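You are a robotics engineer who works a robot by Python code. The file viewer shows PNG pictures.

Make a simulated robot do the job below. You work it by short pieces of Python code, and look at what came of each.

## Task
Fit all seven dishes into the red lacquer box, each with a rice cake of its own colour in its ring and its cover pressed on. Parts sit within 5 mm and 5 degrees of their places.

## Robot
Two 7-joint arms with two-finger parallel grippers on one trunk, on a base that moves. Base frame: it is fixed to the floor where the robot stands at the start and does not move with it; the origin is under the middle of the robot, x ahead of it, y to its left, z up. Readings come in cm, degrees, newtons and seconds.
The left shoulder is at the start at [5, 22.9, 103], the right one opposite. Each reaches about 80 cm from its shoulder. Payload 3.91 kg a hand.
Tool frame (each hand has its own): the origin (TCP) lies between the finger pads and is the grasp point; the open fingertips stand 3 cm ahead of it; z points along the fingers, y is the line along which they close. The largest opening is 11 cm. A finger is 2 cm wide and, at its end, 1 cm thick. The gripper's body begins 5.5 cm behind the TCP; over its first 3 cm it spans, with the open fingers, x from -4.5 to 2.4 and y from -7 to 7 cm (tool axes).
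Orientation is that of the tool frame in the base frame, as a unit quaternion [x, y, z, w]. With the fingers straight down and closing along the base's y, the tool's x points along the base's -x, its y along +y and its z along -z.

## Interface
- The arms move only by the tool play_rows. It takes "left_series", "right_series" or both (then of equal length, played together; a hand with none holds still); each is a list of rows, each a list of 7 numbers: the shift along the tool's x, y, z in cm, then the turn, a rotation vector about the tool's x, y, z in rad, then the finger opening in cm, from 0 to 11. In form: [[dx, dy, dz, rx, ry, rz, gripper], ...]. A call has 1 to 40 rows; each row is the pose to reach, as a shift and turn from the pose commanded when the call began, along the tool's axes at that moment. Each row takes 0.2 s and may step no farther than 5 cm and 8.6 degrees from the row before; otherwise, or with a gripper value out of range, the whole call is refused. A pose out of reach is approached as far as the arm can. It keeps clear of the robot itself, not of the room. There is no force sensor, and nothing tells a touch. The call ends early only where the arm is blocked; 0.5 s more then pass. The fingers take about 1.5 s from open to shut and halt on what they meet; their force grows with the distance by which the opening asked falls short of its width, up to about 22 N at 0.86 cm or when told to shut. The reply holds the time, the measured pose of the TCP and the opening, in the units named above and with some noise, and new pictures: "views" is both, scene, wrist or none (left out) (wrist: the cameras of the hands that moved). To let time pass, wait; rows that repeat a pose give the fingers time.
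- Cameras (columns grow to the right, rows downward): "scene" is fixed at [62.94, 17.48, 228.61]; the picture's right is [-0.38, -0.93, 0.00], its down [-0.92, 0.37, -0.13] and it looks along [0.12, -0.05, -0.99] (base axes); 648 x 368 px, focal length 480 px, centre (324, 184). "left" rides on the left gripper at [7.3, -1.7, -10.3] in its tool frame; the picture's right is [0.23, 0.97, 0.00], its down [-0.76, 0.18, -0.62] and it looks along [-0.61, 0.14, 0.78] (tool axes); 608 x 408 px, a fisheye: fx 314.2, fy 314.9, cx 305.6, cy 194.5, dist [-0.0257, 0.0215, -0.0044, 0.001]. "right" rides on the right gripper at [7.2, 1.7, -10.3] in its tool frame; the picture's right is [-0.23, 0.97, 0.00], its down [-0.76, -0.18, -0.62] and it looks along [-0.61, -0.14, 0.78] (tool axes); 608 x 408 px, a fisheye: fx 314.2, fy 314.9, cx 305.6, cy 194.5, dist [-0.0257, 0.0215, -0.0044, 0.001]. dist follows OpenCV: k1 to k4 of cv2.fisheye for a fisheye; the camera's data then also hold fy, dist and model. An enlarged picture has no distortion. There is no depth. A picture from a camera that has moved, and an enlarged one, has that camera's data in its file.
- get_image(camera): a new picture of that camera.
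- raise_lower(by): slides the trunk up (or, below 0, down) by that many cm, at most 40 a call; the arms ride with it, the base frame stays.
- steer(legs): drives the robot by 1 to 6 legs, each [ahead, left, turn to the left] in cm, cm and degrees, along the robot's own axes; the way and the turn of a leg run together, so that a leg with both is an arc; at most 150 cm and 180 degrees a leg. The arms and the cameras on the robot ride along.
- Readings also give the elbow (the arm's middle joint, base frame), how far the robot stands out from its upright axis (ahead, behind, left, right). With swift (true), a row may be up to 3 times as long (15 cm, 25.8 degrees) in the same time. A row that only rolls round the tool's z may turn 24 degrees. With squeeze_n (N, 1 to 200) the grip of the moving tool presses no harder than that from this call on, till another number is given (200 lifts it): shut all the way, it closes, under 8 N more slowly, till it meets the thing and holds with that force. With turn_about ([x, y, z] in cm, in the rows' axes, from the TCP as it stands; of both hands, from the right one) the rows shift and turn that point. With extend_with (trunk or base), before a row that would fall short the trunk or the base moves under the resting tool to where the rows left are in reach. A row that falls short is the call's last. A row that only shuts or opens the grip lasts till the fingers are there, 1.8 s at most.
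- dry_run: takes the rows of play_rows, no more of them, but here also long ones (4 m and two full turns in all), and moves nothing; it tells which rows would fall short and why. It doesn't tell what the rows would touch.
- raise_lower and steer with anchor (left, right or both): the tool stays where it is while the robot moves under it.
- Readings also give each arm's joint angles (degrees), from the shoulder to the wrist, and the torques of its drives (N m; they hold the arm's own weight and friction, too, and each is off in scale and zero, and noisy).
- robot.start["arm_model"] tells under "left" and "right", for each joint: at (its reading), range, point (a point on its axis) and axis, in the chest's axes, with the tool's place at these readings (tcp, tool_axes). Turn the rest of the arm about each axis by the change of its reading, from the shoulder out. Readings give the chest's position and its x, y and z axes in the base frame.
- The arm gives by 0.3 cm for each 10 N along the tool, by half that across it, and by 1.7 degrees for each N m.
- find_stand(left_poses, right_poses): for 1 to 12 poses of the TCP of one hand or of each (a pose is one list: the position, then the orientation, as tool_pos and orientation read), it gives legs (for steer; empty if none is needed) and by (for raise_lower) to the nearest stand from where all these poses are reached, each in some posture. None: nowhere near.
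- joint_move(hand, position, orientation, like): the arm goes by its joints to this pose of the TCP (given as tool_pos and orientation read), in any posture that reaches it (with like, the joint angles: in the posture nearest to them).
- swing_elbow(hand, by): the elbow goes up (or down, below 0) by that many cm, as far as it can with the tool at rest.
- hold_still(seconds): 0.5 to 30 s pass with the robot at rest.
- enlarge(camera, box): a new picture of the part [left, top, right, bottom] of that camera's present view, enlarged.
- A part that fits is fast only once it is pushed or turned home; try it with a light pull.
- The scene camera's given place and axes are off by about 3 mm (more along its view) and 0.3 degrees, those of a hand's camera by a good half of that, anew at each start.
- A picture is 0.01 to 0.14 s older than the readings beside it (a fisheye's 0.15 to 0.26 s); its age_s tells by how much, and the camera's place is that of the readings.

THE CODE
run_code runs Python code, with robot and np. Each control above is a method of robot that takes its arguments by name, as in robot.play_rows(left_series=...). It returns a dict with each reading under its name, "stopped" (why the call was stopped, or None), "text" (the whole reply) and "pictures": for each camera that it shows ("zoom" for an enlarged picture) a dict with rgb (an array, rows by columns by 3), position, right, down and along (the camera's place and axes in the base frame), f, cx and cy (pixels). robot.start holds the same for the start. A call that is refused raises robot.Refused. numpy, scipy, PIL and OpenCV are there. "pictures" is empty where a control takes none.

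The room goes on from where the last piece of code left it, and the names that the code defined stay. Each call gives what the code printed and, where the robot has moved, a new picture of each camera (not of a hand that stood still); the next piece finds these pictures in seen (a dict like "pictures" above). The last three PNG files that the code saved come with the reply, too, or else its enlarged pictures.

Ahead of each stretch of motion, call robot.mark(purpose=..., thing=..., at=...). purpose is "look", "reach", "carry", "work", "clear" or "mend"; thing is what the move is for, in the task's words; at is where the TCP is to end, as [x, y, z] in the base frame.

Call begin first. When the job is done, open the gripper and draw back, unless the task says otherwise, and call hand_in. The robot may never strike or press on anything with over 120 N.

Request:
begin()

```text
The code runs in /workdir/runs/start0.
time: 0.0
left_tool_pos: [47.96, 3.51, 100.08]
left_orientation: [-0.001, 1.0, 0.001, 0.0]
left_finger_gap: 11.01
left_joint angles: [104.9, 15.3, -81.5, 78.5, -78.0, 104.8, -114.1]
left_joint torques: [14.03, 1.04, 5.83, -1.1, -0.06, 0.04, 0.1]
left_elbow: [34.25, 29.13, 110.87]
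right_tool_pos: [35.64, -32.33, 100.0]
right_orientation: [0.001, 1.0, 0.0, 0.0]
right_finger_gap: 10.99
right_joint angles: [-10.8, 123.6, 25.1, 115.9, 124.7, -85.5, 35.2]
right_joint torques: [6.44, 7.4, 3.05, -3.51, 0.13, 0.09, 0.03]
right_elbow: [10.03, -48.14, 120.32]
trunk travel left (down, up): [-25.0, 25.3]
robot x, y, heading: [-0.12, 0.11, 0.0]
stands out: [52.4, 29.5, 35.6, 55.7]
chest position: [0.03, 0.09, 103.04]
chest axes: [[1.0, 0.0, 0.0], [0.0, 1.0, 0.0], [0.0, 0.0, 1.0]]
at 0 s; pictures: scene, right, left
```

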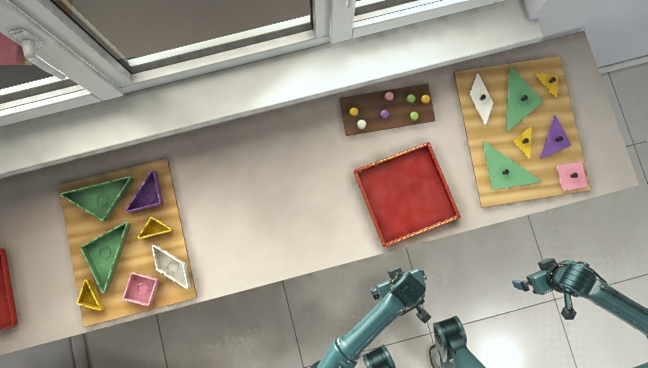

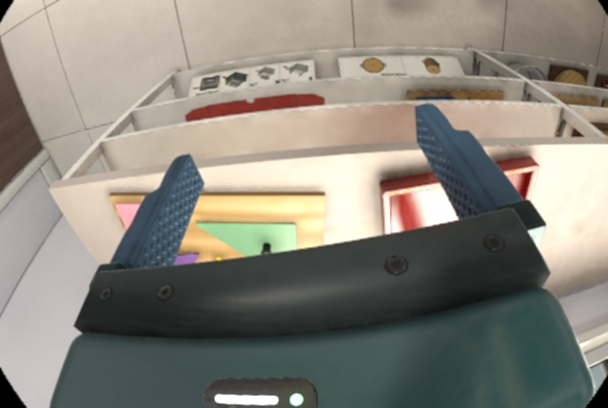

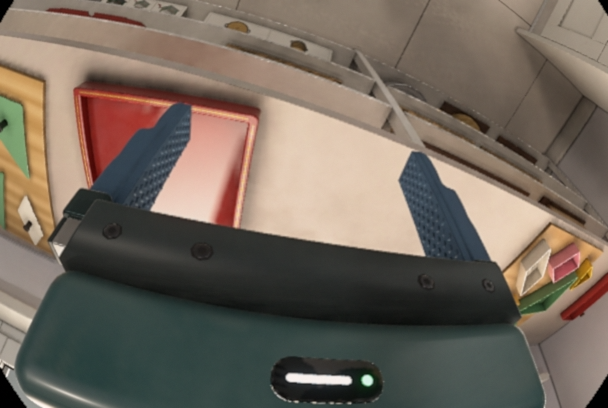

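```python
print(robot.start.keys())
print(robot.start['text'][:200])
for k,v in robot.start['pictures'].items():
    print(k,{a:b for a,b in v.items() if a!='rgb'})
print(robot.start['arm_model'])
r1=robot.enlarge(camera='scene',box=[40,150,220,335])
r2=robot.enlarge(camera='scene',box=[330,70,480,255])
r3=robot.enlarge(camera='scene',box=[440,45,610,215])
for r in (r1,r2,r3):
    print(r['text']); v=r['pictures']['zoom']; print(v['rgb'].shape,{a:b for a,b in v.items() if a!='rgb'})
```

```text
dict_keys(['stopped', 'text', 'time', 'left_tool_pos', 'left_orientation', 'left_finger_gap', 'left_joint angles', 'left_joint torques', 'left_elbow', 'right_tool_pos', 'right_orientation', 'right_finger_gap', 'right_joint angles', 'right_joint torques', 'right_elbow', 'trunk travel left (down, up)', 'robot x, y, heading', 'stands out', 'chest position', 'chest axes', 'pictures', 'arm_model'])
time: 0.0
left_tool_pos: [47.96, 3.51, 100.08]
left_orientation: [-0.001, 1.0, 0.001, 0.0]
left_finger_gap: 11.01
left_joint angles: [104.9, 15.3, -81.5, 78.5, -78.0, 104.8, -114.1]
left_joint torques
scene {'position': array([ 62.94,  17.48, 228.61]), 'right': array([-0.3768, -0.9263,  0.    ]), 'down': array([-0.9187,  0.3737, -0.128 ]), 'along': array([ 0.1185, -0.0482, -0.9918]), 'f': 480.2, 'cx': 324.0, 'cy': 184.0, 'age_s': 0.141}
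right {'position': array([ 28.37, -30.44, 110.36]), 'right': array([ 2.274e-01,  9.738e-01, -2.000e-04]), 'down': array([ 0.7615, -0.1776,  0.6233]), 'along': array([ 0.6069, -0.1419, -0.782 ]), 'f': 314.2, 'cx': 305.6, 'cy': 194.5, 'fy': 314.9, 'dist': array([-0.0257,  0.0215, -0.0044,  0.001 ]), 'model': 'fisheye', 'age_s': 0.197}
left {'position': array([ 40.57,   1.89, 110.4 ]), 'right': array([-0.2291,  0.9733,  0.0018]), 'down': array([0.7614, 0.1781, 0.6233]), 'along': array([ 0.6064,  0.1442, -0.782 ]), 'f': 314.2, 'cx': 305.6, 'cy': 194.5, 'fy': 314.9, 'dist': array([-0.0257,  0.0215, -0.0044,  0.001 ]), 'model': 'fisheye', 'age_s': 0.186}
{'left': {'at': [104.87, 15.3, -81.49, 78.51, -78.04, 104.78, -114.09], 'range': [[-66.0, 170.0], [-23.0, 147.0], [-147.0, 147.0], [2.0, 144.0], [-164.0, 164.0], [-115.0, 115.0], [-172.0, 172.0]], 'point': [[5.0, 16.46, 0.0], [5.0, 22.9, 0.0], [13.67, 25.35, 2.3], [34.33, 29.17, 8.1], [39.87, 21.6, 10.95], [47.94, 3.61, 16.15], [47.94, 3.61, 10.65]], 'axis': [[0.0, -1.0, 0.0], [-0.2567, 0.0, 0.9665], [-0.9322, -0.2639, -0.2476], [0.2916, -0.1428, -0.9458], [-0.3957, 0.8822, -0.2552], [0.9124, 0.4094, 0.0004], [-0.0004, -0.0001, 1.0]], 'slides': [False, False, False, False, False, False, False], 'tcp': [47.95, 3.61, -2.85], 'tool_axes': [[-1.0, -0.0013, -0.0004], [-0.0013, 1.0, 0.0001], [0.0004, 0.0001, -1.0]]}, 'right': {'at': [-10.77, 123.63, 25.1, 115.9, 124.69, -85.54, 35.18], 'range': [[-66.0, 170.0], [-23.0, 147.0], [-147.0, 147.0], [2.0, 144.0], [-164.0, 164.0], [-115.0, 115.0], [-172.0, 172.0]], 'point': [[5.0, -16.46, 0.0], [5.0, -22.9, 0.0], [5.96, -30.64, 5.06], [10.12, -48.24, 17.22], [18.96, -44.01, 17.61], [35.57, -32.28, 16.02], [35.57, -32.28, 10.52]], 'axis': [[0.0, -1.0, 0.0], [-0.9824, 0.0, 0.1869], [0.1035,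 -0.8327, 0.544], [-0.2759, 0.5015, 0.82], [0.8144, 0.5751, -0.0777], [0.5768, -0.8169, -0.0004], [-0.0001, 0.0005, -1.0]], 'slides': [False, False, False, False, False, False, False], 'tcp': [35.57, -32.27, -2.98], 'tool_axes': [[-1.0, -0.0008, 0.0001], [-0.0008, 1.0, 0.0005], [-0.0001, 0.0005, -1.0]]}}
1.99 times; it has an f, cx and cy of its own
(368, 648, 3) {'position': array([ 62.94,  17.48, 228.61]), 'right': array([-0.3768, -0.9263,  0.    ]), 'down': array([-0.9187,  0.3737, -0.128 ]), 'along': array([ 0.1185, -0.0482, -0.9918]), 'f': 955.3, 'cx': 644.5, 'cy': 67.6, 'age_s': 0.141}
1.99 times; it has an f, cx and cy of its own
(368, 648, 3) {'position': array([ 62.94,  17.48, 228.61]), 'right': array([-0.3768, -0.9263,  0.    ]), 'down': array([-0.9187,  0.3737, -0.128 ]), 'along': array([ 0.1185, -0.0482, -0.9918]), 'f': 955.3, 'cx': 162.9, 'cy': 226.8, 'age_s': 0.141}
2.16 times; it has an f, cx and cy of its own
(368, 648, 3) {'position': array([ 62.94,  17.48, 228.61]), 'right': array([-0.3768, -0.9263,  0.    ]), 'down': array([-0.9187,  0.3737, -0.128 ]), 'along': array([ 0.1185, -0.0482, -0.9918]), 'f': 1039.5, 'cx': -53.4, 'cy': 300.9, 'age_s': 0.141}
at 0 s; pictures: 002_zoom.png, 003_zoom.png, 004_zoom.png
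```

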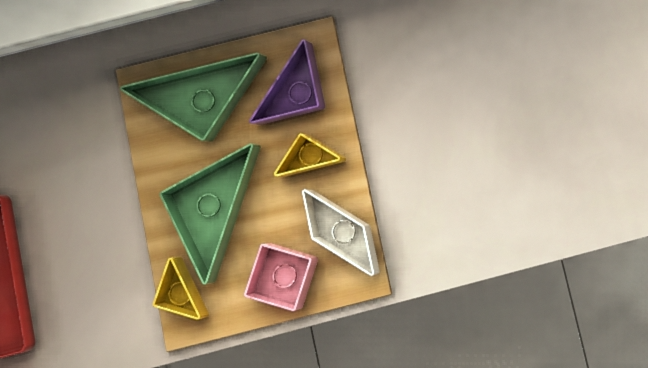

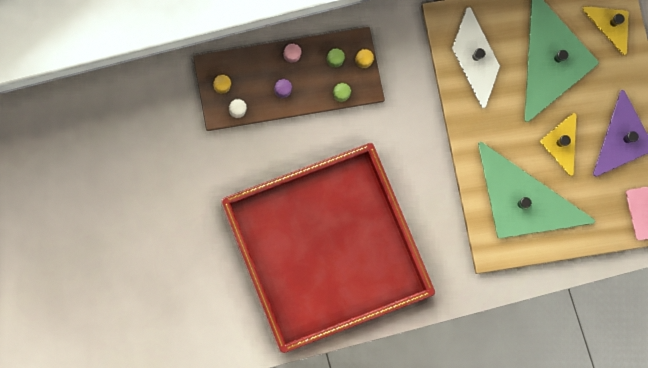

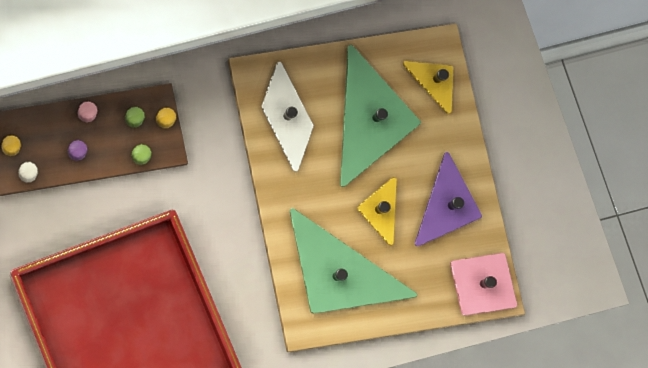

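```python
from PIL import Image, ImageDraw
import cv2, pickle
def zoom(cam,box):
    r=robot.enlarge(camera=cam,box=box)
    return r['pictures']['zoom']
def save(p,name,scale=1):
    im=Image.fromarray(p['rgb'] if isinstance(p,dict) else p)
    if scale!=1: im=im.resize((int(im.width*scale),int(im.height*scale)),Image.LANCZOS)
    im.save(name)
Z={}
Z['box']=zoom('scene',[300,135,510,254])
Z['left']=zoom('scene',[0,230,130,345])
save(Z['box'],'a.png',2); save(Z['left'],'b.png',2)
Z['r']=zoom('right',[170,30,470,130]); save(Z['r'],'c.png',2)
```

```text
at 0 s; pictures: a.png, b.png, c.png
```

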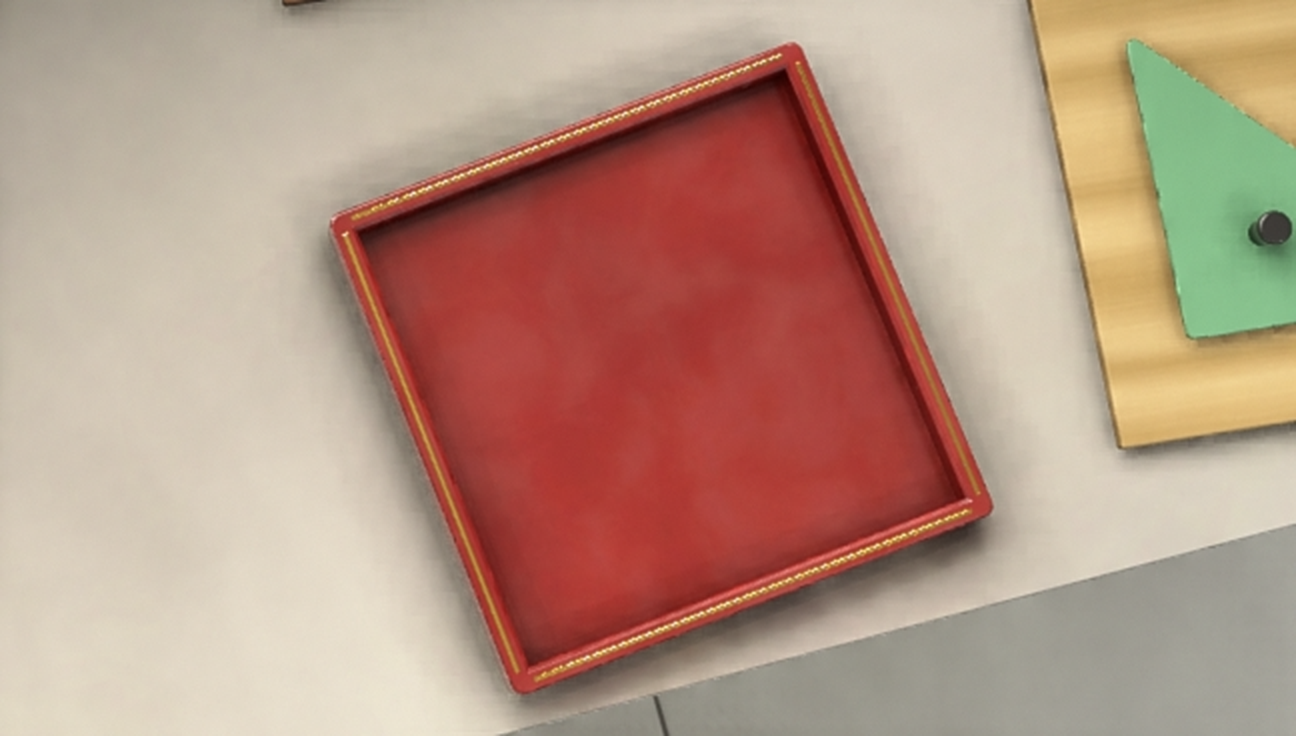

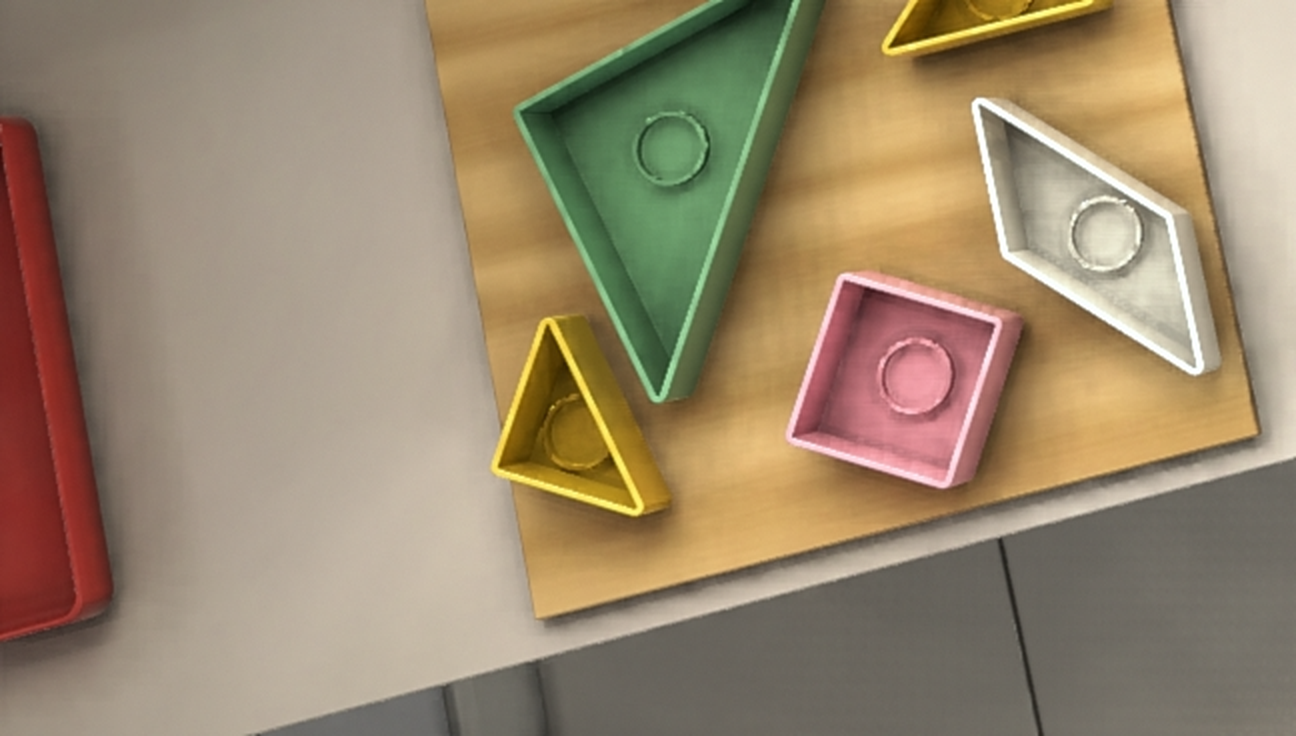

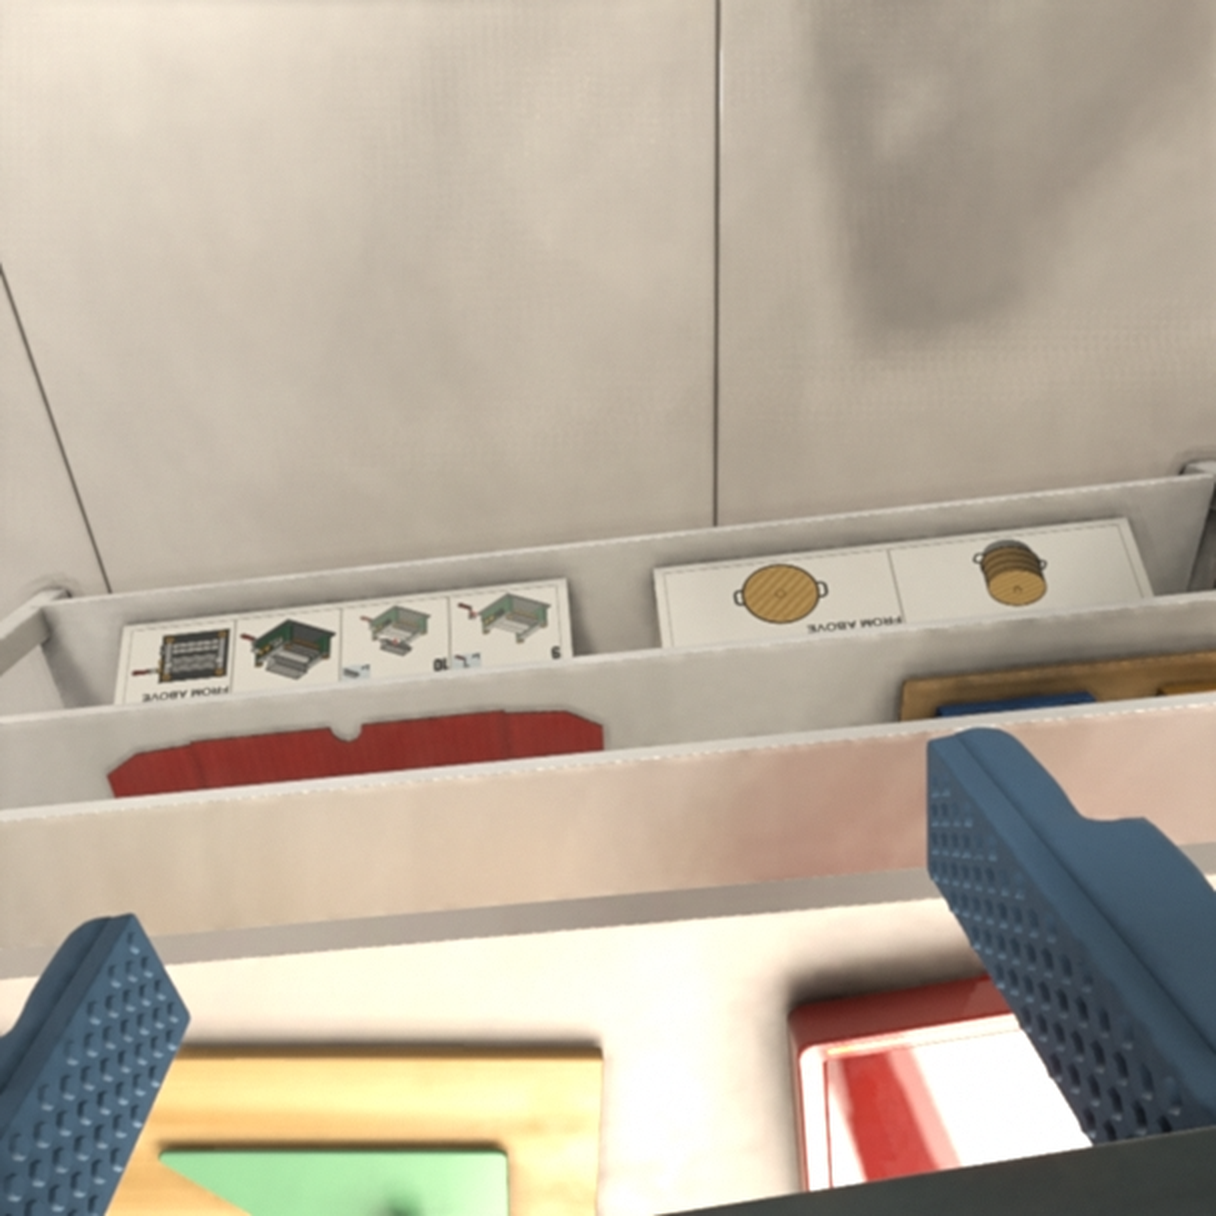

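```python
from scipy.spatial.transform import Rotation as Rot
from scipy.optimize import least_squares
def axes(p):
    R=np.array([p['right'],p['down'],p['along']],float)
    U,S,Vt=np.linalg.svd(R); return U@Vt
def ray(p,uv):
    uv=np.atleast_2d(np.array(uv,float))
    x=(uv[:,0]-p['cx'])/p['f']; y=(uv[:,1]-p['cy'])/p.get('fy',p['f'])
    if p.get('model')=='fisheye':
        td=np.hypot(x,y); t=td.copy(); k=p['dist']
        for _ in range(20):
            t=td/(1+k[0]*t**2+k[1]*t**4+k[2]*t**6+k[3]*t**8)
        s=np.sin(t)/np.maximum(td,1e-9)
        d=np.c_[x*s,y*s,np.cos(t)]
    else:
        d=np.c_[x,y,np.ones_like(x)]; d/=np.linalg.norm(d,axis=1)[:,None]
    return d@axes(p)
def proj(p,P):
    P=np.atleast_2d(np.array(P,float)); c=(P-p['position'])@axes(p).T
    if p.get('model')=='fisheye':
        r=np.hypot(c[:,0],c[:,1]); t=np.arctan2(r,c[:,2]); k=p['dist']
        td=t*(1+k[0]*t**2+k[1]*t**4+k[2]*t**6+k[3]*t**8)
        s=td/np.maximum(r,1e-9)
        return np.c_[c[:,0]*s*p['f']+p['cx'],c[:,1]*s*p['fy']+p['cy']]
    return np.c_[c[:,0]/c[:,2]*p['f']+p['cx'],c[:,1]/c[:,2]*p.get('fy',p['f'])+p['cy']]
def onz(p,uv,z):
    d=ray(p,uv); return p['position']+d*((z-p['position'][2])/d[:,2])[:,None]
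def tri(obs):
    A=np.zeros((3,3));b=np.zeros(3)
    for p,uv in obs:
        d=ray(p,uv)[0]; M=np.eye(3)-np.outer(d,d); A+=M; b+=M@p['position']
    X=np.linalg.solve(A,b)
    return X,[float(np.linalg.norm(np.cross(X-p['position'],ray(p,uv)[0]))) for p,uv in obs]
Z['l1']=zoom('left',[40,40,300,240]); save(Z['l1'],'a.png',2)
Z['l2']=zoom('left',[480,200,608,340]); save(Z['l2'],'b.png',2)
Z['r1']=zoom('right',[300,130,560,270]); save(Z['r1'],'c.png',2)
for k in ['l1','l2','r1']: print(Z[k]['rgb'].shape,{a:b for a,b in Z[k].items() if a!='rgb'})
```

```text
(608, 608, 3) {'position': array([ 40.57,   1.89, 110.4 ]), 'right': array([-0.2291,  0.9733,  0.0018]), 'down': array([0.7614, 0.1781, 0.6233]), 'along': array([ 0.6064,  0.1442, -0.782 ]), 'f': 472.8, 'cx': 616.2, 'cy': 435.9, 'age_s': 0.186}
(608, 608, 3) {'position': array([ 40.57,   1.89, 110.4 ]), 'right': array([-0.2291,  0.9733,  0.0018]), 'down': array([0.7614, 0.1781, 0.6233]), 'along': array([ 0.6064,  0.1442, -0.782 ]), 'f': 585.6, 'cx': -365.9, 'cy': 64.3, 'age_s': 0.186}
(608, 608, 3) {'position': array([ 28.37, -30.44, 110.36]), 'right': array([ 2.274e-01,  9.738e-01, -2.000e-04]), 'down': array([ 0.7615, -0.1776,  0.6233]), 'along': array([ 0.6069, -0.1419, -0.782 ]), 'f': 545.9, 'cx': 9.8, 'cy': 290.3, 'age_s': 0.197}
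at 0 s; pictures: a.png, b.png, c.png
```

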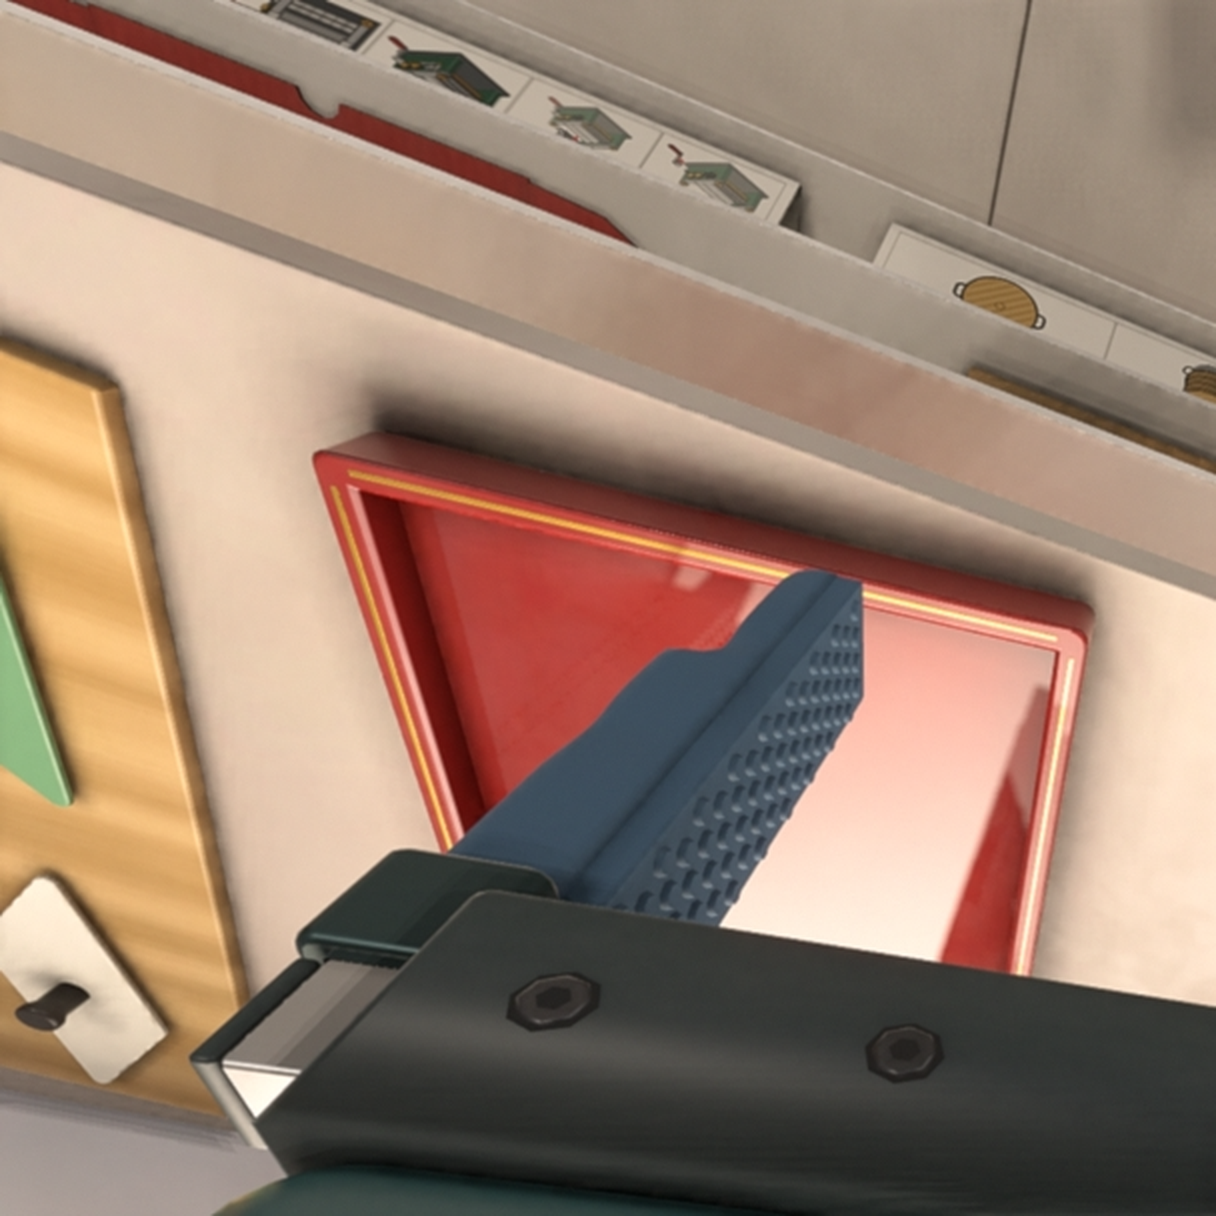

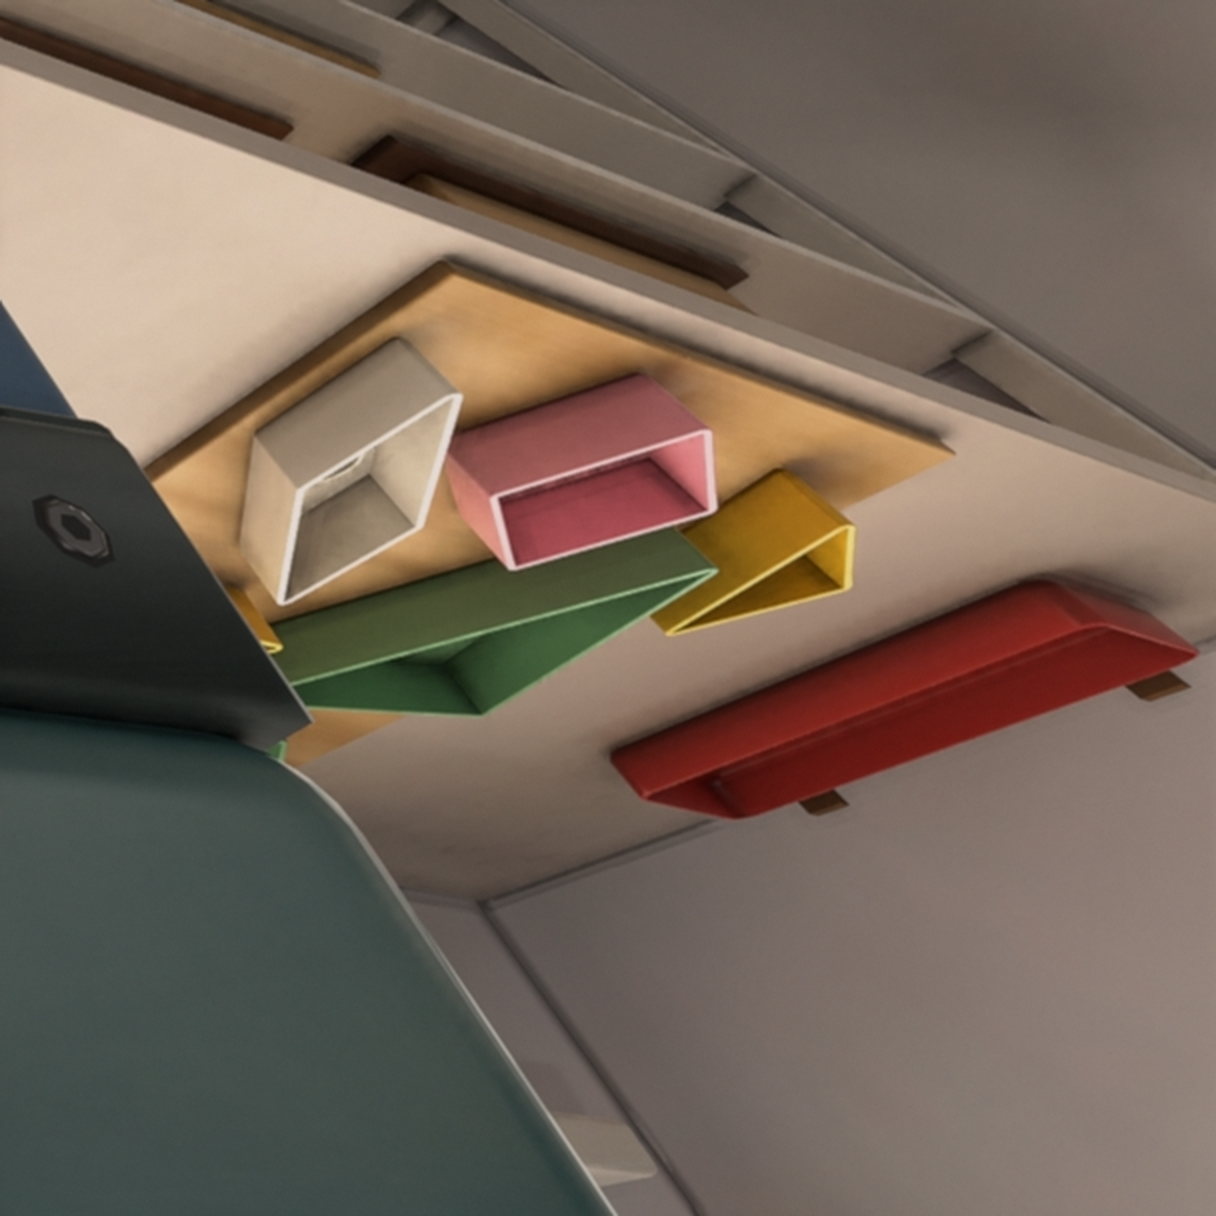

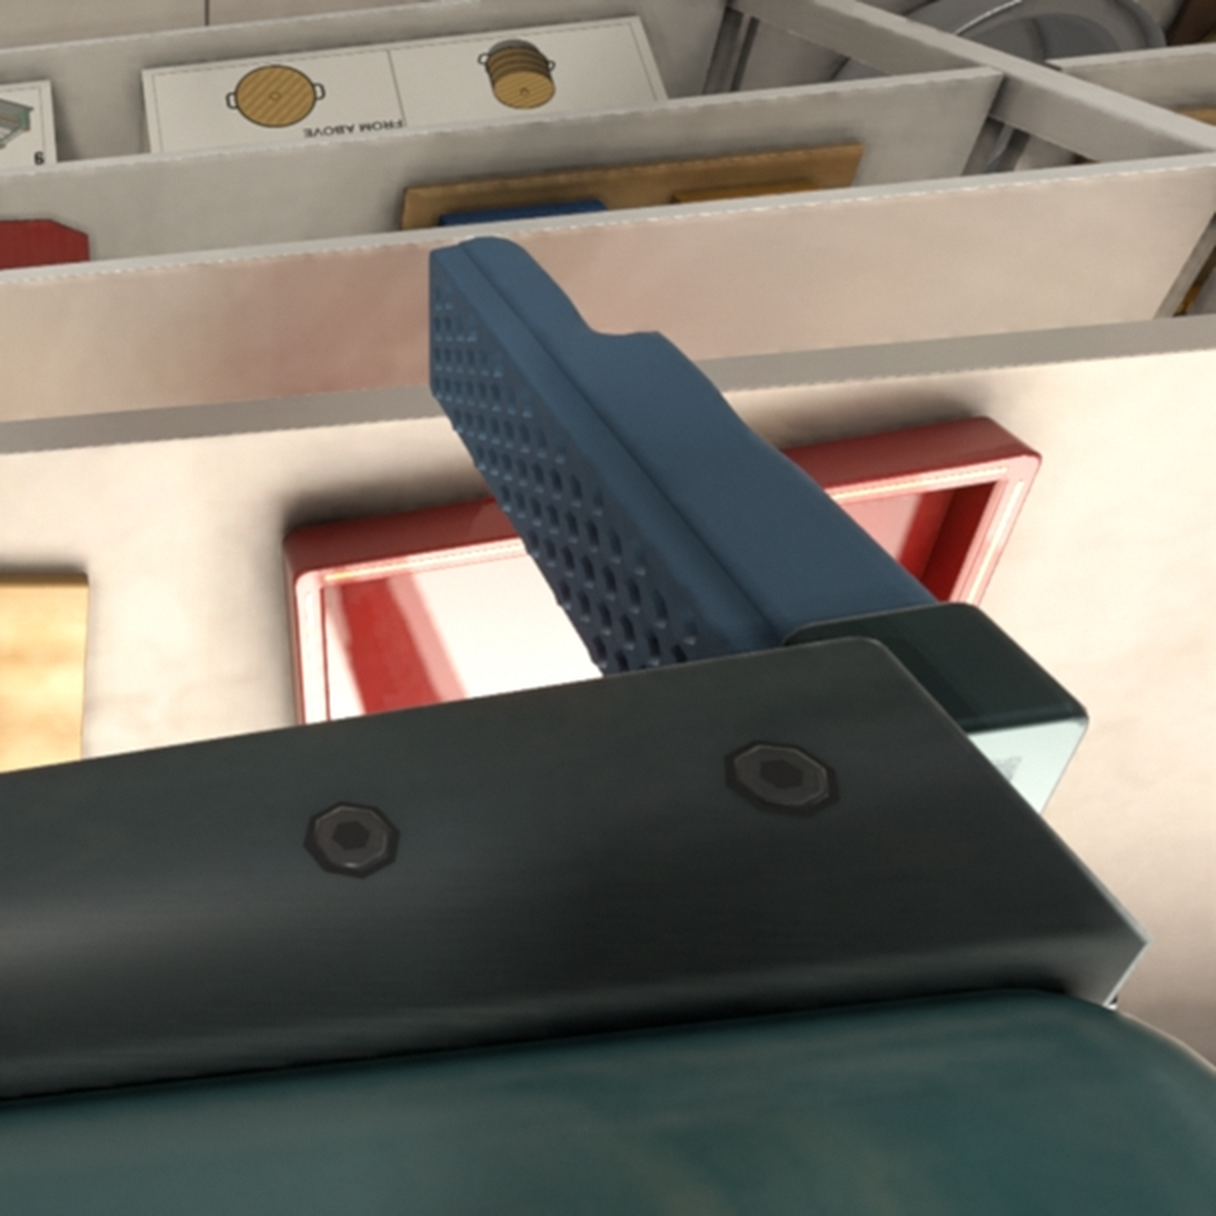

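```python
h=lambda u,v:((u+0.5)/2-0.5,(v+0.5)/2-0.5)
print('box near right', tri([(Z['box'],h(966,500)),(Z['l1'],h(358,491)),(Z['r1'],h(326,588))]))
print('box near left', tri([(Z['box'],h(527,668)),(Z['l1'],h(1056,650)),(Z['r1'],h(997,483))]))
print('cover tray near-left top', tri([(Z['box'],h(1121,447)),(Z['l1'],h(101,392)),(Z['r1'],h(86,586))]))
print('dish tray near-right top', tri([(Z['left'],h(1256,433)),(Z['l2'],h(452,274))]))
print('dish tray near-left top', tri([(Z['left'],h(537,618)),(Z['l2'],h(954,453))]))
for n,a,b in [('white near',(1198,372),(458,397)),('white far',(977,102),(282,601)),('white r',(1173,216),(299,490)),('white l',(1005,255),(419,527)),
  ('pink nr',(946,484),(495,498)),('pink nl',(790,438),(709,432)),('pink fl',(844,277),(714,511)),('pink fr',(1000,321),(512,567)),
  ('yel near',(637,512),(850,526)),('yel l',(497,469),(848,587)),('yel far',(548,321),(670,632)),('green near',(658,398),(714,571)),('green left',(518,110),(481,713))]:
    X,e=tri([(Z['left'],h(*a)),(Z['l2'],h(*b))]); print(n,X.round(2),np.round(e,2))
print('white base', tri([(Z['left'],h(1218,366)),(Z['l2'],h(398,338))]))
print('pink base', tri([(Z['left'],h(972,480)),(Z['l2'],h(450,435))]))
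print('yel base', tri([(Z['left'],h(667,505)),(Z['l2'],h(780,469))]))
```

```text
box near right (array([ 56.44952186, -24.64477384,  77.72644726]), [0.4861409511515839, 0.4506382952182105, 0.4132645624652017])
box near left (array([57.02191973, -0.93791068, 77.63532629]), [0.5746343454969851, 0.12312870446658945, 0.5074336801003438])
cover tray near-left top (array([ 55.88853952, -33.76867473,  75.61962024]), [0.5397301087969808, 0.5448909962324356, 0.46164264208125144])
dish tray near-right top (array([63.73183857, 60.30079262, 74.92501482]), [0.6277065027360353, 0.6277065027360503])
dish tray near-left top (array([68.64025208, 95.78115737, 74.81210158]), [0.6081123237301713, 0.6081123237301744])
white near [67.43 60.85 78.59] [0.61 0.61]
white far [83.47 66.39 78.35] [0.57 0.57]
white r [74.76 59.42 78.56] [0.58 0.58]
white l [76.11 67.58 78.45] [0.6 0.6]
pink nr [70.25 71.42 78.94] [4.45 4.45]
pink nl [71.19 82.16 74.49] [0.41 0.41]
pink fl [74.53 76.62 78.96] [3.25 3.25]
pink fr [73.45 67.38 81.97] [1.1 1.1]
yel near [71.38 87.97 78.36] [0.61 0.61]
yel l [75.73 93.54 78.37] [0.54 0.54]
yel far [81.42 89.05 78.34] [0.56 0.56]
green near [76.01 85.29 78.42] [0.58 0.58]
green left [91.47 87.22 78.27] [0.52 0.52]
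white base (array([67.43151995, 60.79081727, 75.29082132]), [0.6272694701860637, 0.6272694701860719])
pink base (array([69.92939276, 71.5198232 , 75.60874444]), [4.329730651249921, 4.329730651249925])
yel base (array([71.38563121, 88.01680739, 75.0833367 ]), [0.6871265118886425, 0.6871265118886287])
at 0 s; pictures: none, as the robot has not moved
```

```python
import time
def mosaic(x0=0,y0=0,x1=648,y1=368,avg=1):
    # 6x mosaic of the scene camera (continuous px coords, origin at the corner)
    W,H=3888,2208; M=np.zeros((H,W,3),np.float32); Wt=np.zeros((H,W),np.float32)
    xs=np.arange(x0,max(x1-108,x0)+100,100); ys=np.arange(y0,max(y1-61,y0)+56,56)
    for x in xs:
        for y in ys:
            x_=int(min(x,540)); y_=int(min(y,306))
            for _ in range(avg):
                p=zoom('scene',[x_,y_,x_+108,y_+61])
                s=p['f']/480.2; k=6/s
                ox=324*6-p['cx']*k; oy=184*6-p['cy']*k
                X0=max(int(ox),0);Y0=max(int(oy),0);X1=min(X0+650,W);Y1=min(Y0+370,H)
                A=np.array([[k,0,ox-X0+0.5*k-0.5],[0,k,oy-Y0+0.5*k-0.5]])
                im=cv2.warpAffine(p['rgb'].astype(np.float32),A,(X1-X0,Y1-Y0),flags=cv2.INTER_CUBIC,borderMode=cv2.BORDER_REPLICATE)
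                w=np.zeros((368,648),np.float32); w[2:-2,2:-2]=1; w=cv2.blur(w,(15,15),borderType=cv2.BORDER_CONSTANT)*w
                w=cv2.warpAffine(w,A,(X1-X0,Y1-Y0))
                M[Y0:Y1,X0:X1]+=im*w[...,None]; Wt[Y0:Y1,X0:X1]+=w
    q={k:v for k,v in p.items() if k!='rgb'}
    q.update(f=480.2*6,cx=324*6.,cy=184*6.,rgb=np.clip(M/np.maximum(Wt,1e-6)[...,None],0,255).astype(np.uint8))
    return q
def ortho(p,z,xr,yr,res=0.05):
    # picture: up = +x, left = +y
    xs=np.arange(xr[1]-res/2,xr[0],-res); ys=np.arange(yr[1]-res/2,yr[0],-res)
    Yg,Xg=np.meshgrid(ys,xs); P=np.c_[Xg.ravel(),Yg.ravel(),np.full(Xg.size,z)]
    uv=proj(p,P)-0.5
    back=((P-p['position'])@axes(p)[2])<0
    if p.get('model')!='fisheye': uv[back]=-100
    return cv2.remap(p['rgb'],uv[:,0].reshape(Xg.shape).astype(np.float32),uv[:,1].reshape(Xg.shape).astype(np.float32),cv2.INTER_LINEAR)
def grid(im,xr,yr,res,step=5):
    im=Image.fromarray(im); d=ImageDraw.Draw(im)
    for x in np.arange(np.ceil(xr[0]/step)*step,xr[1],step):
        v=(xr[1]-x)/res; d.line([(0,v),(12,v)],fill=(0,0,255)); d.text((14,v-5),'%g'%x,fill=(0,0,255))
        for y in np.arange(np.ceil(yr[0]/step)*step,yr[1],step):
            u=(yr[1]-y)/res; d.line([(u-2,v),(u+2,v)],fill=(0,0,255)); d.line([(u,v-2),(u,v+2)],fill=(0,0,255))
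    for y in np.arange(np.ceil(yr[0]/step)*step,yr[1],step):
        u=(yr[1]-y)/res; d.line([(u,0),(u,12)],fill=(0,0,255)); d.text((u-8,14),'%g'%y,fill=(0,0,255))
    return np.array(im)
t=time.time(); M0=mosaic(0,25,648,368); print(time.time()-t)
xr=(20,125);yr=(-90,120)
save(grid(ortho(M0,74.3,xr,yr,0.125),xr,yr,0.125,10),'a.png')
xr=(60,112);yr=(55,105)
save(grid(ortho(M0,78.4,xr,yr,0.04),xr,yr,0.04,5),'b.png')
xr=(48,100);yr=(-72,5)
save(grid(ortho(M0,76,xr,yr,0.05),xr,yr,0.05,5),'c.png')
```

```text
19.926896572113037
at 0 s; pictures: a.png, b.png, c.png
```

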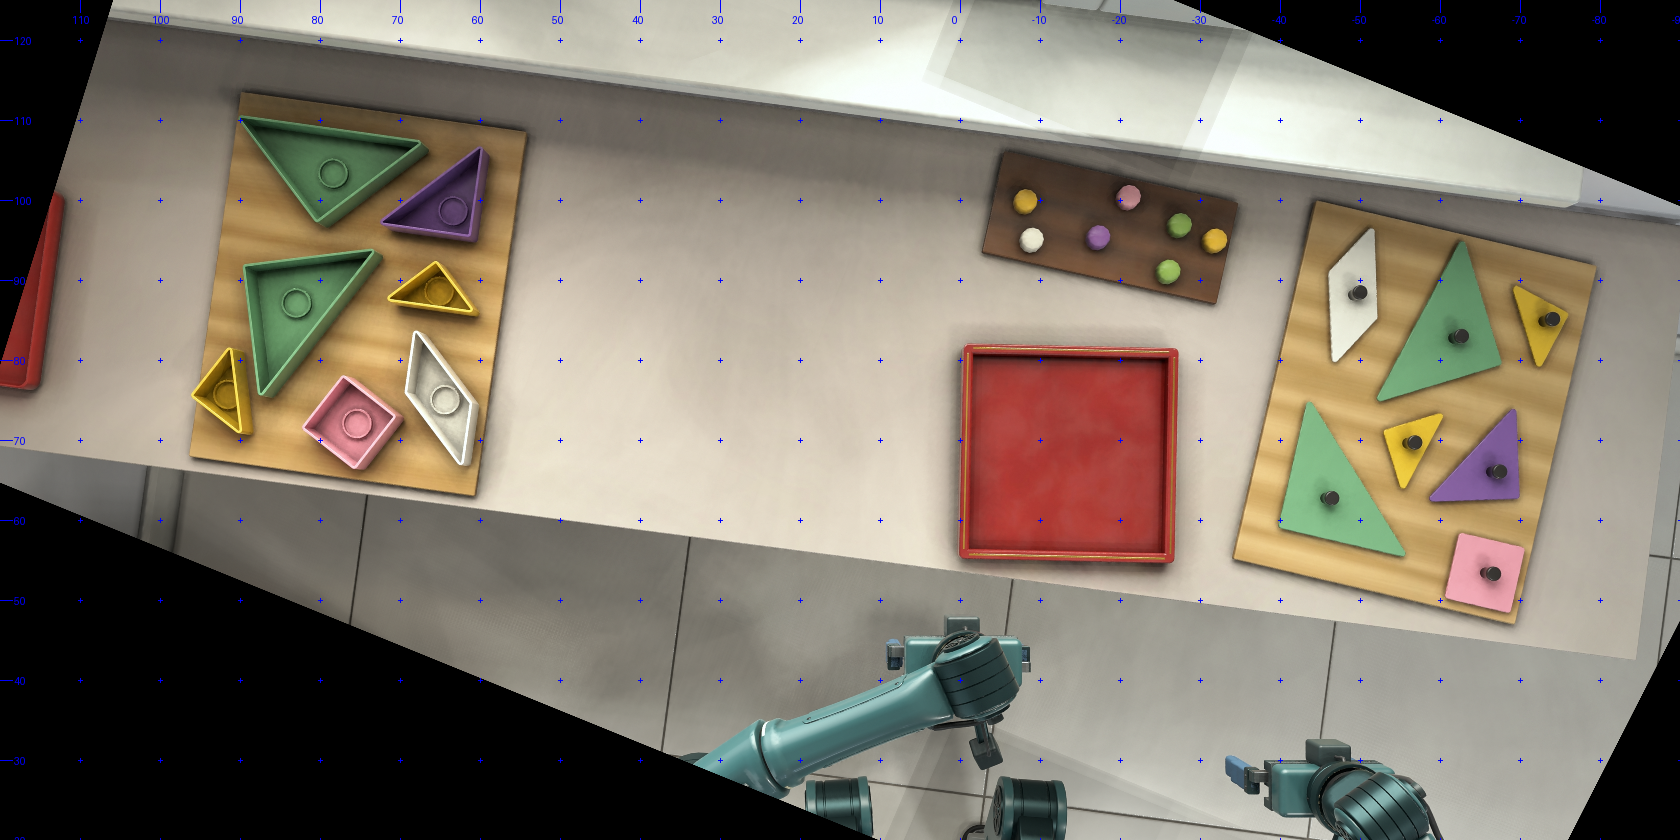

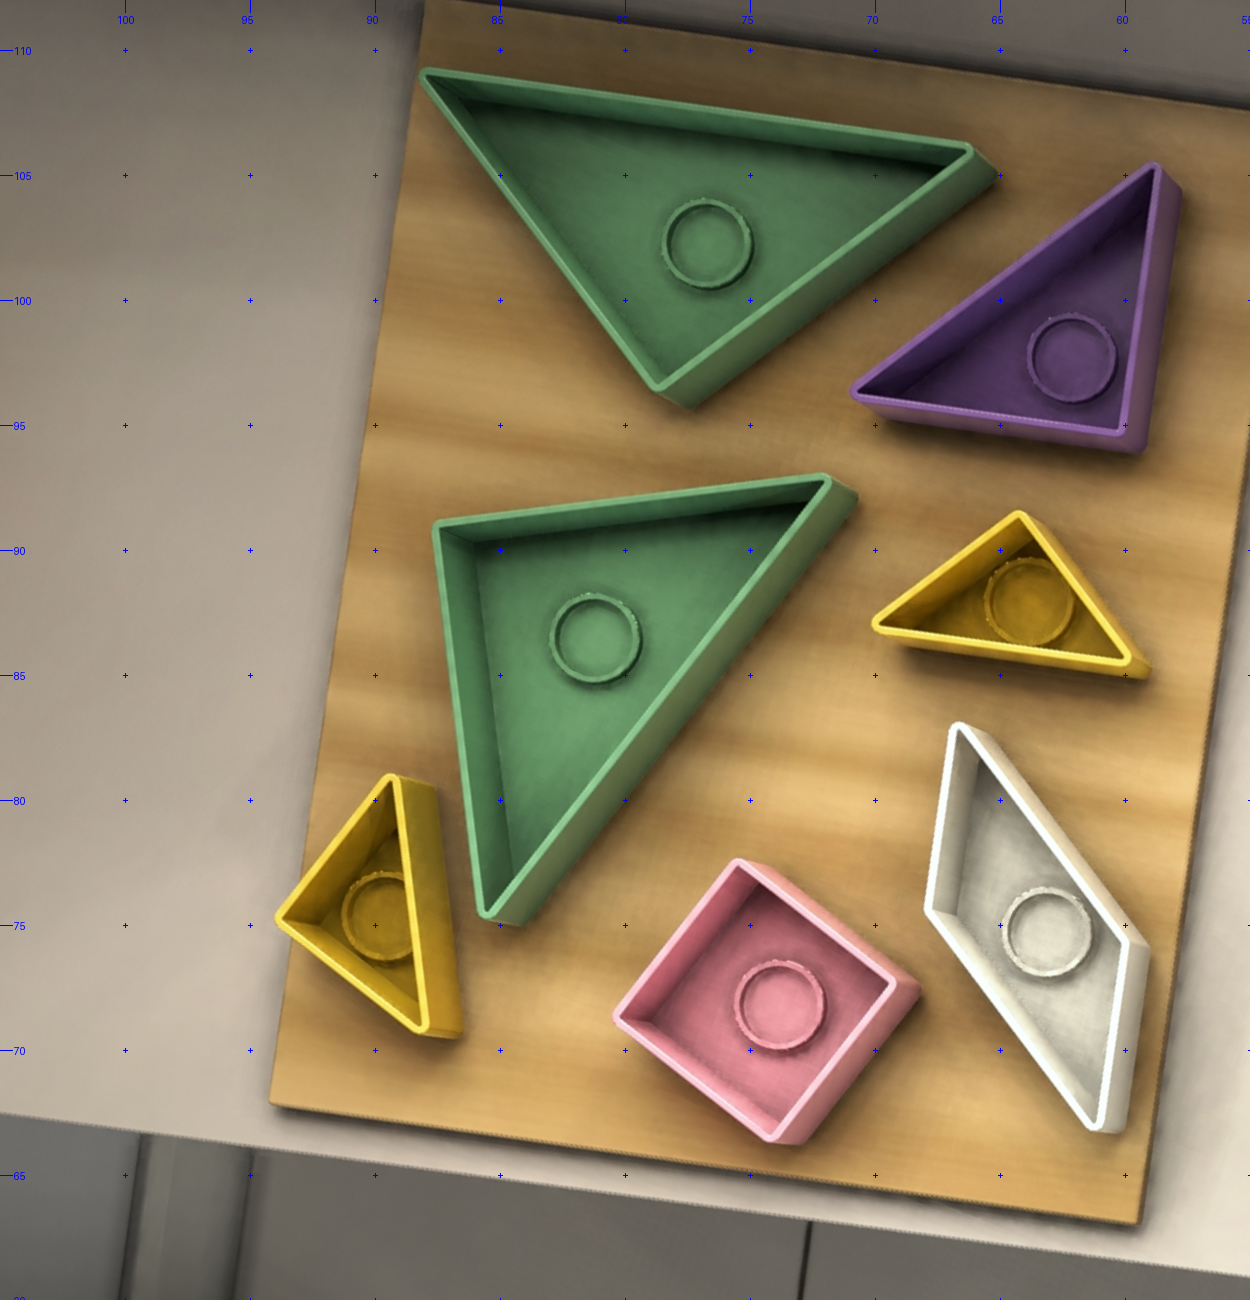

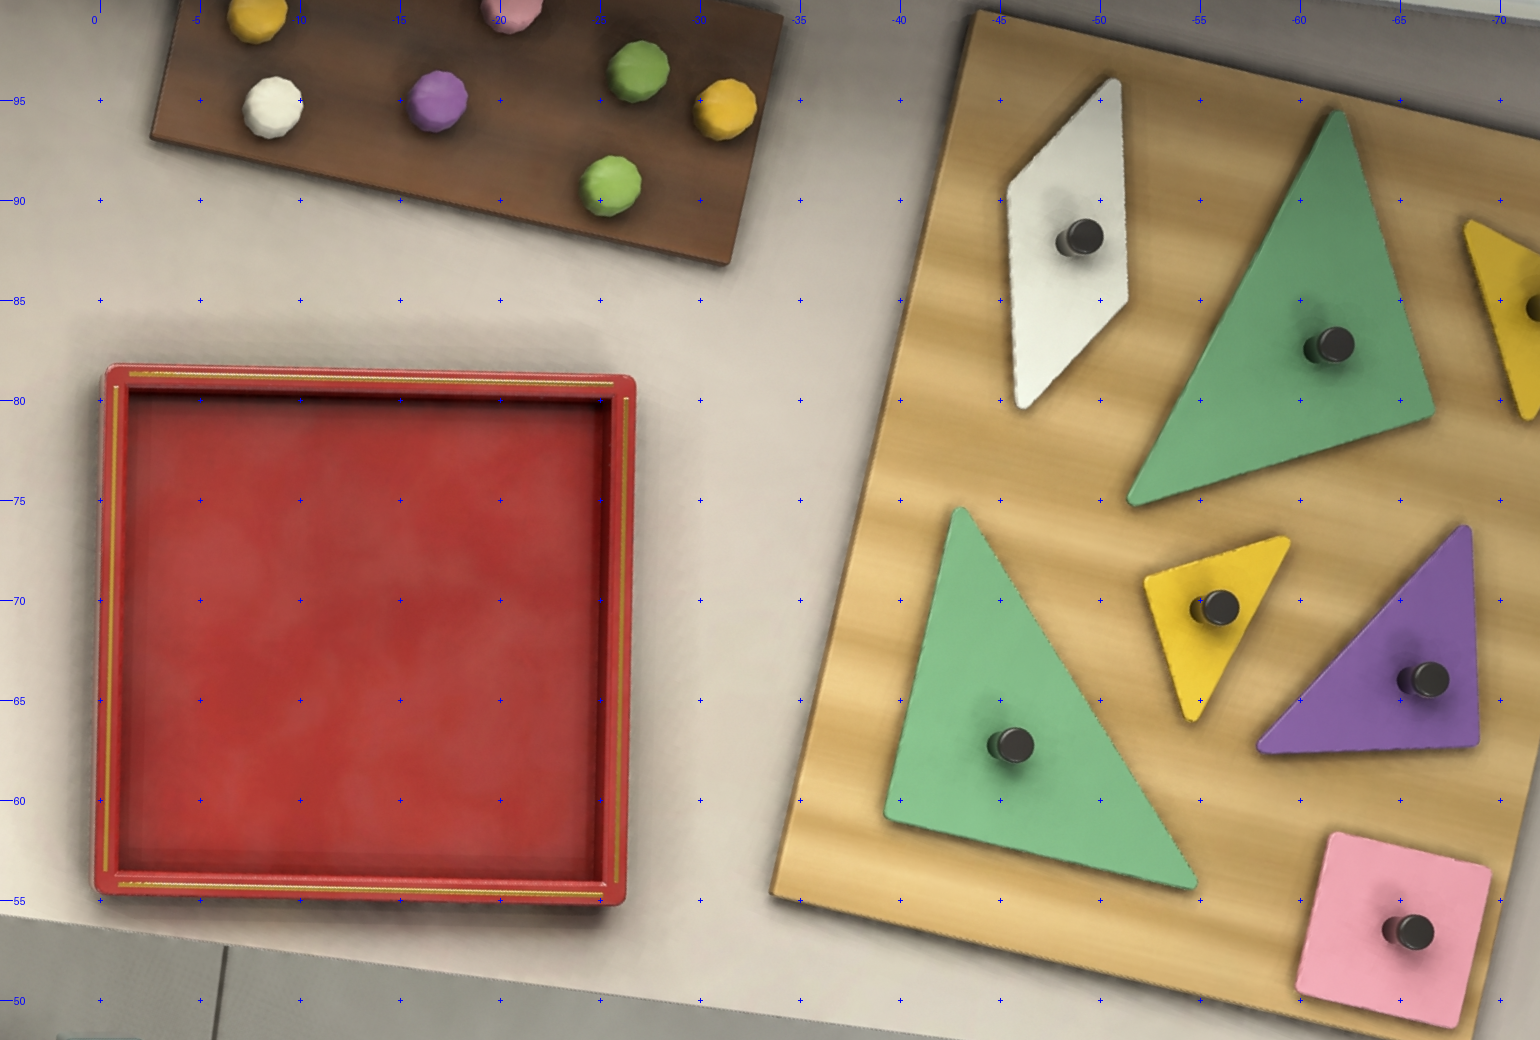

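```python
xr=(-15,75);yr=(-70,70)
save(grid(ortho(M0,8,xr,yr,0.1),xr,yr,0.1,10),'a.png')
Z['rfull']=zoom('right',[60,0,560,200]); save(Z['rfull'],'b.png',2)
Z['lfull']=zoom('left',[100,0,560,200]); save(Z['lfull'],'c.png',2)
for k in ['rfull','lfull']: print({a:b for a,b in Z[k].items() if a!='rgb'})
def qdown(yaw):  # fingers down; yaw=0: closing along base y, camera on the robot's side
    return (Rot.from_euler('z',yaw,degrees=True)*Rot.from_quat([0,1,0,0])).as_quat()
print(robot.find_stand(left_poses=[[100.5,-21,79]+list(qdown(-7))])['text'])
print(robot.find_stand(right_poses=[[103,78,83]+list(qdown(-7))])['text'])
```

```text
{'position': array([ 28.37, -30.44, 110.36]), 'right': array([ 2.274e-01,  9.738e-01, -2.000e-04]), 'down': array([ 0.7615, -0.1776,  0.6233]), 'along': array([ 0.6069, -0.1419, -0.782 ]), 'f': 239.1, 'cx': 294.4, 'cy': 420.6, 'age_s': 0.197}
{'position': array([ 40.57,   1.89, 110.4 ]), 'right': array([-0.2291,  0.9733,  0.0018]), 'down': array([0.7614, 0.1781, 0.6233]), 'along': array([ 0.6064,  0.1442, -0.782 ]), 'f': 271.3, 'cx': 252.3, 'cy': 436.3, 'age_s': 0.186}
legs: [[22.5, -7.5, 0.0], [0.0, 0.0, -90.0]]
by: 0.0
legs: None
by: None
at 0 s; pictures: scene, a.png, b.png, c.png
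```

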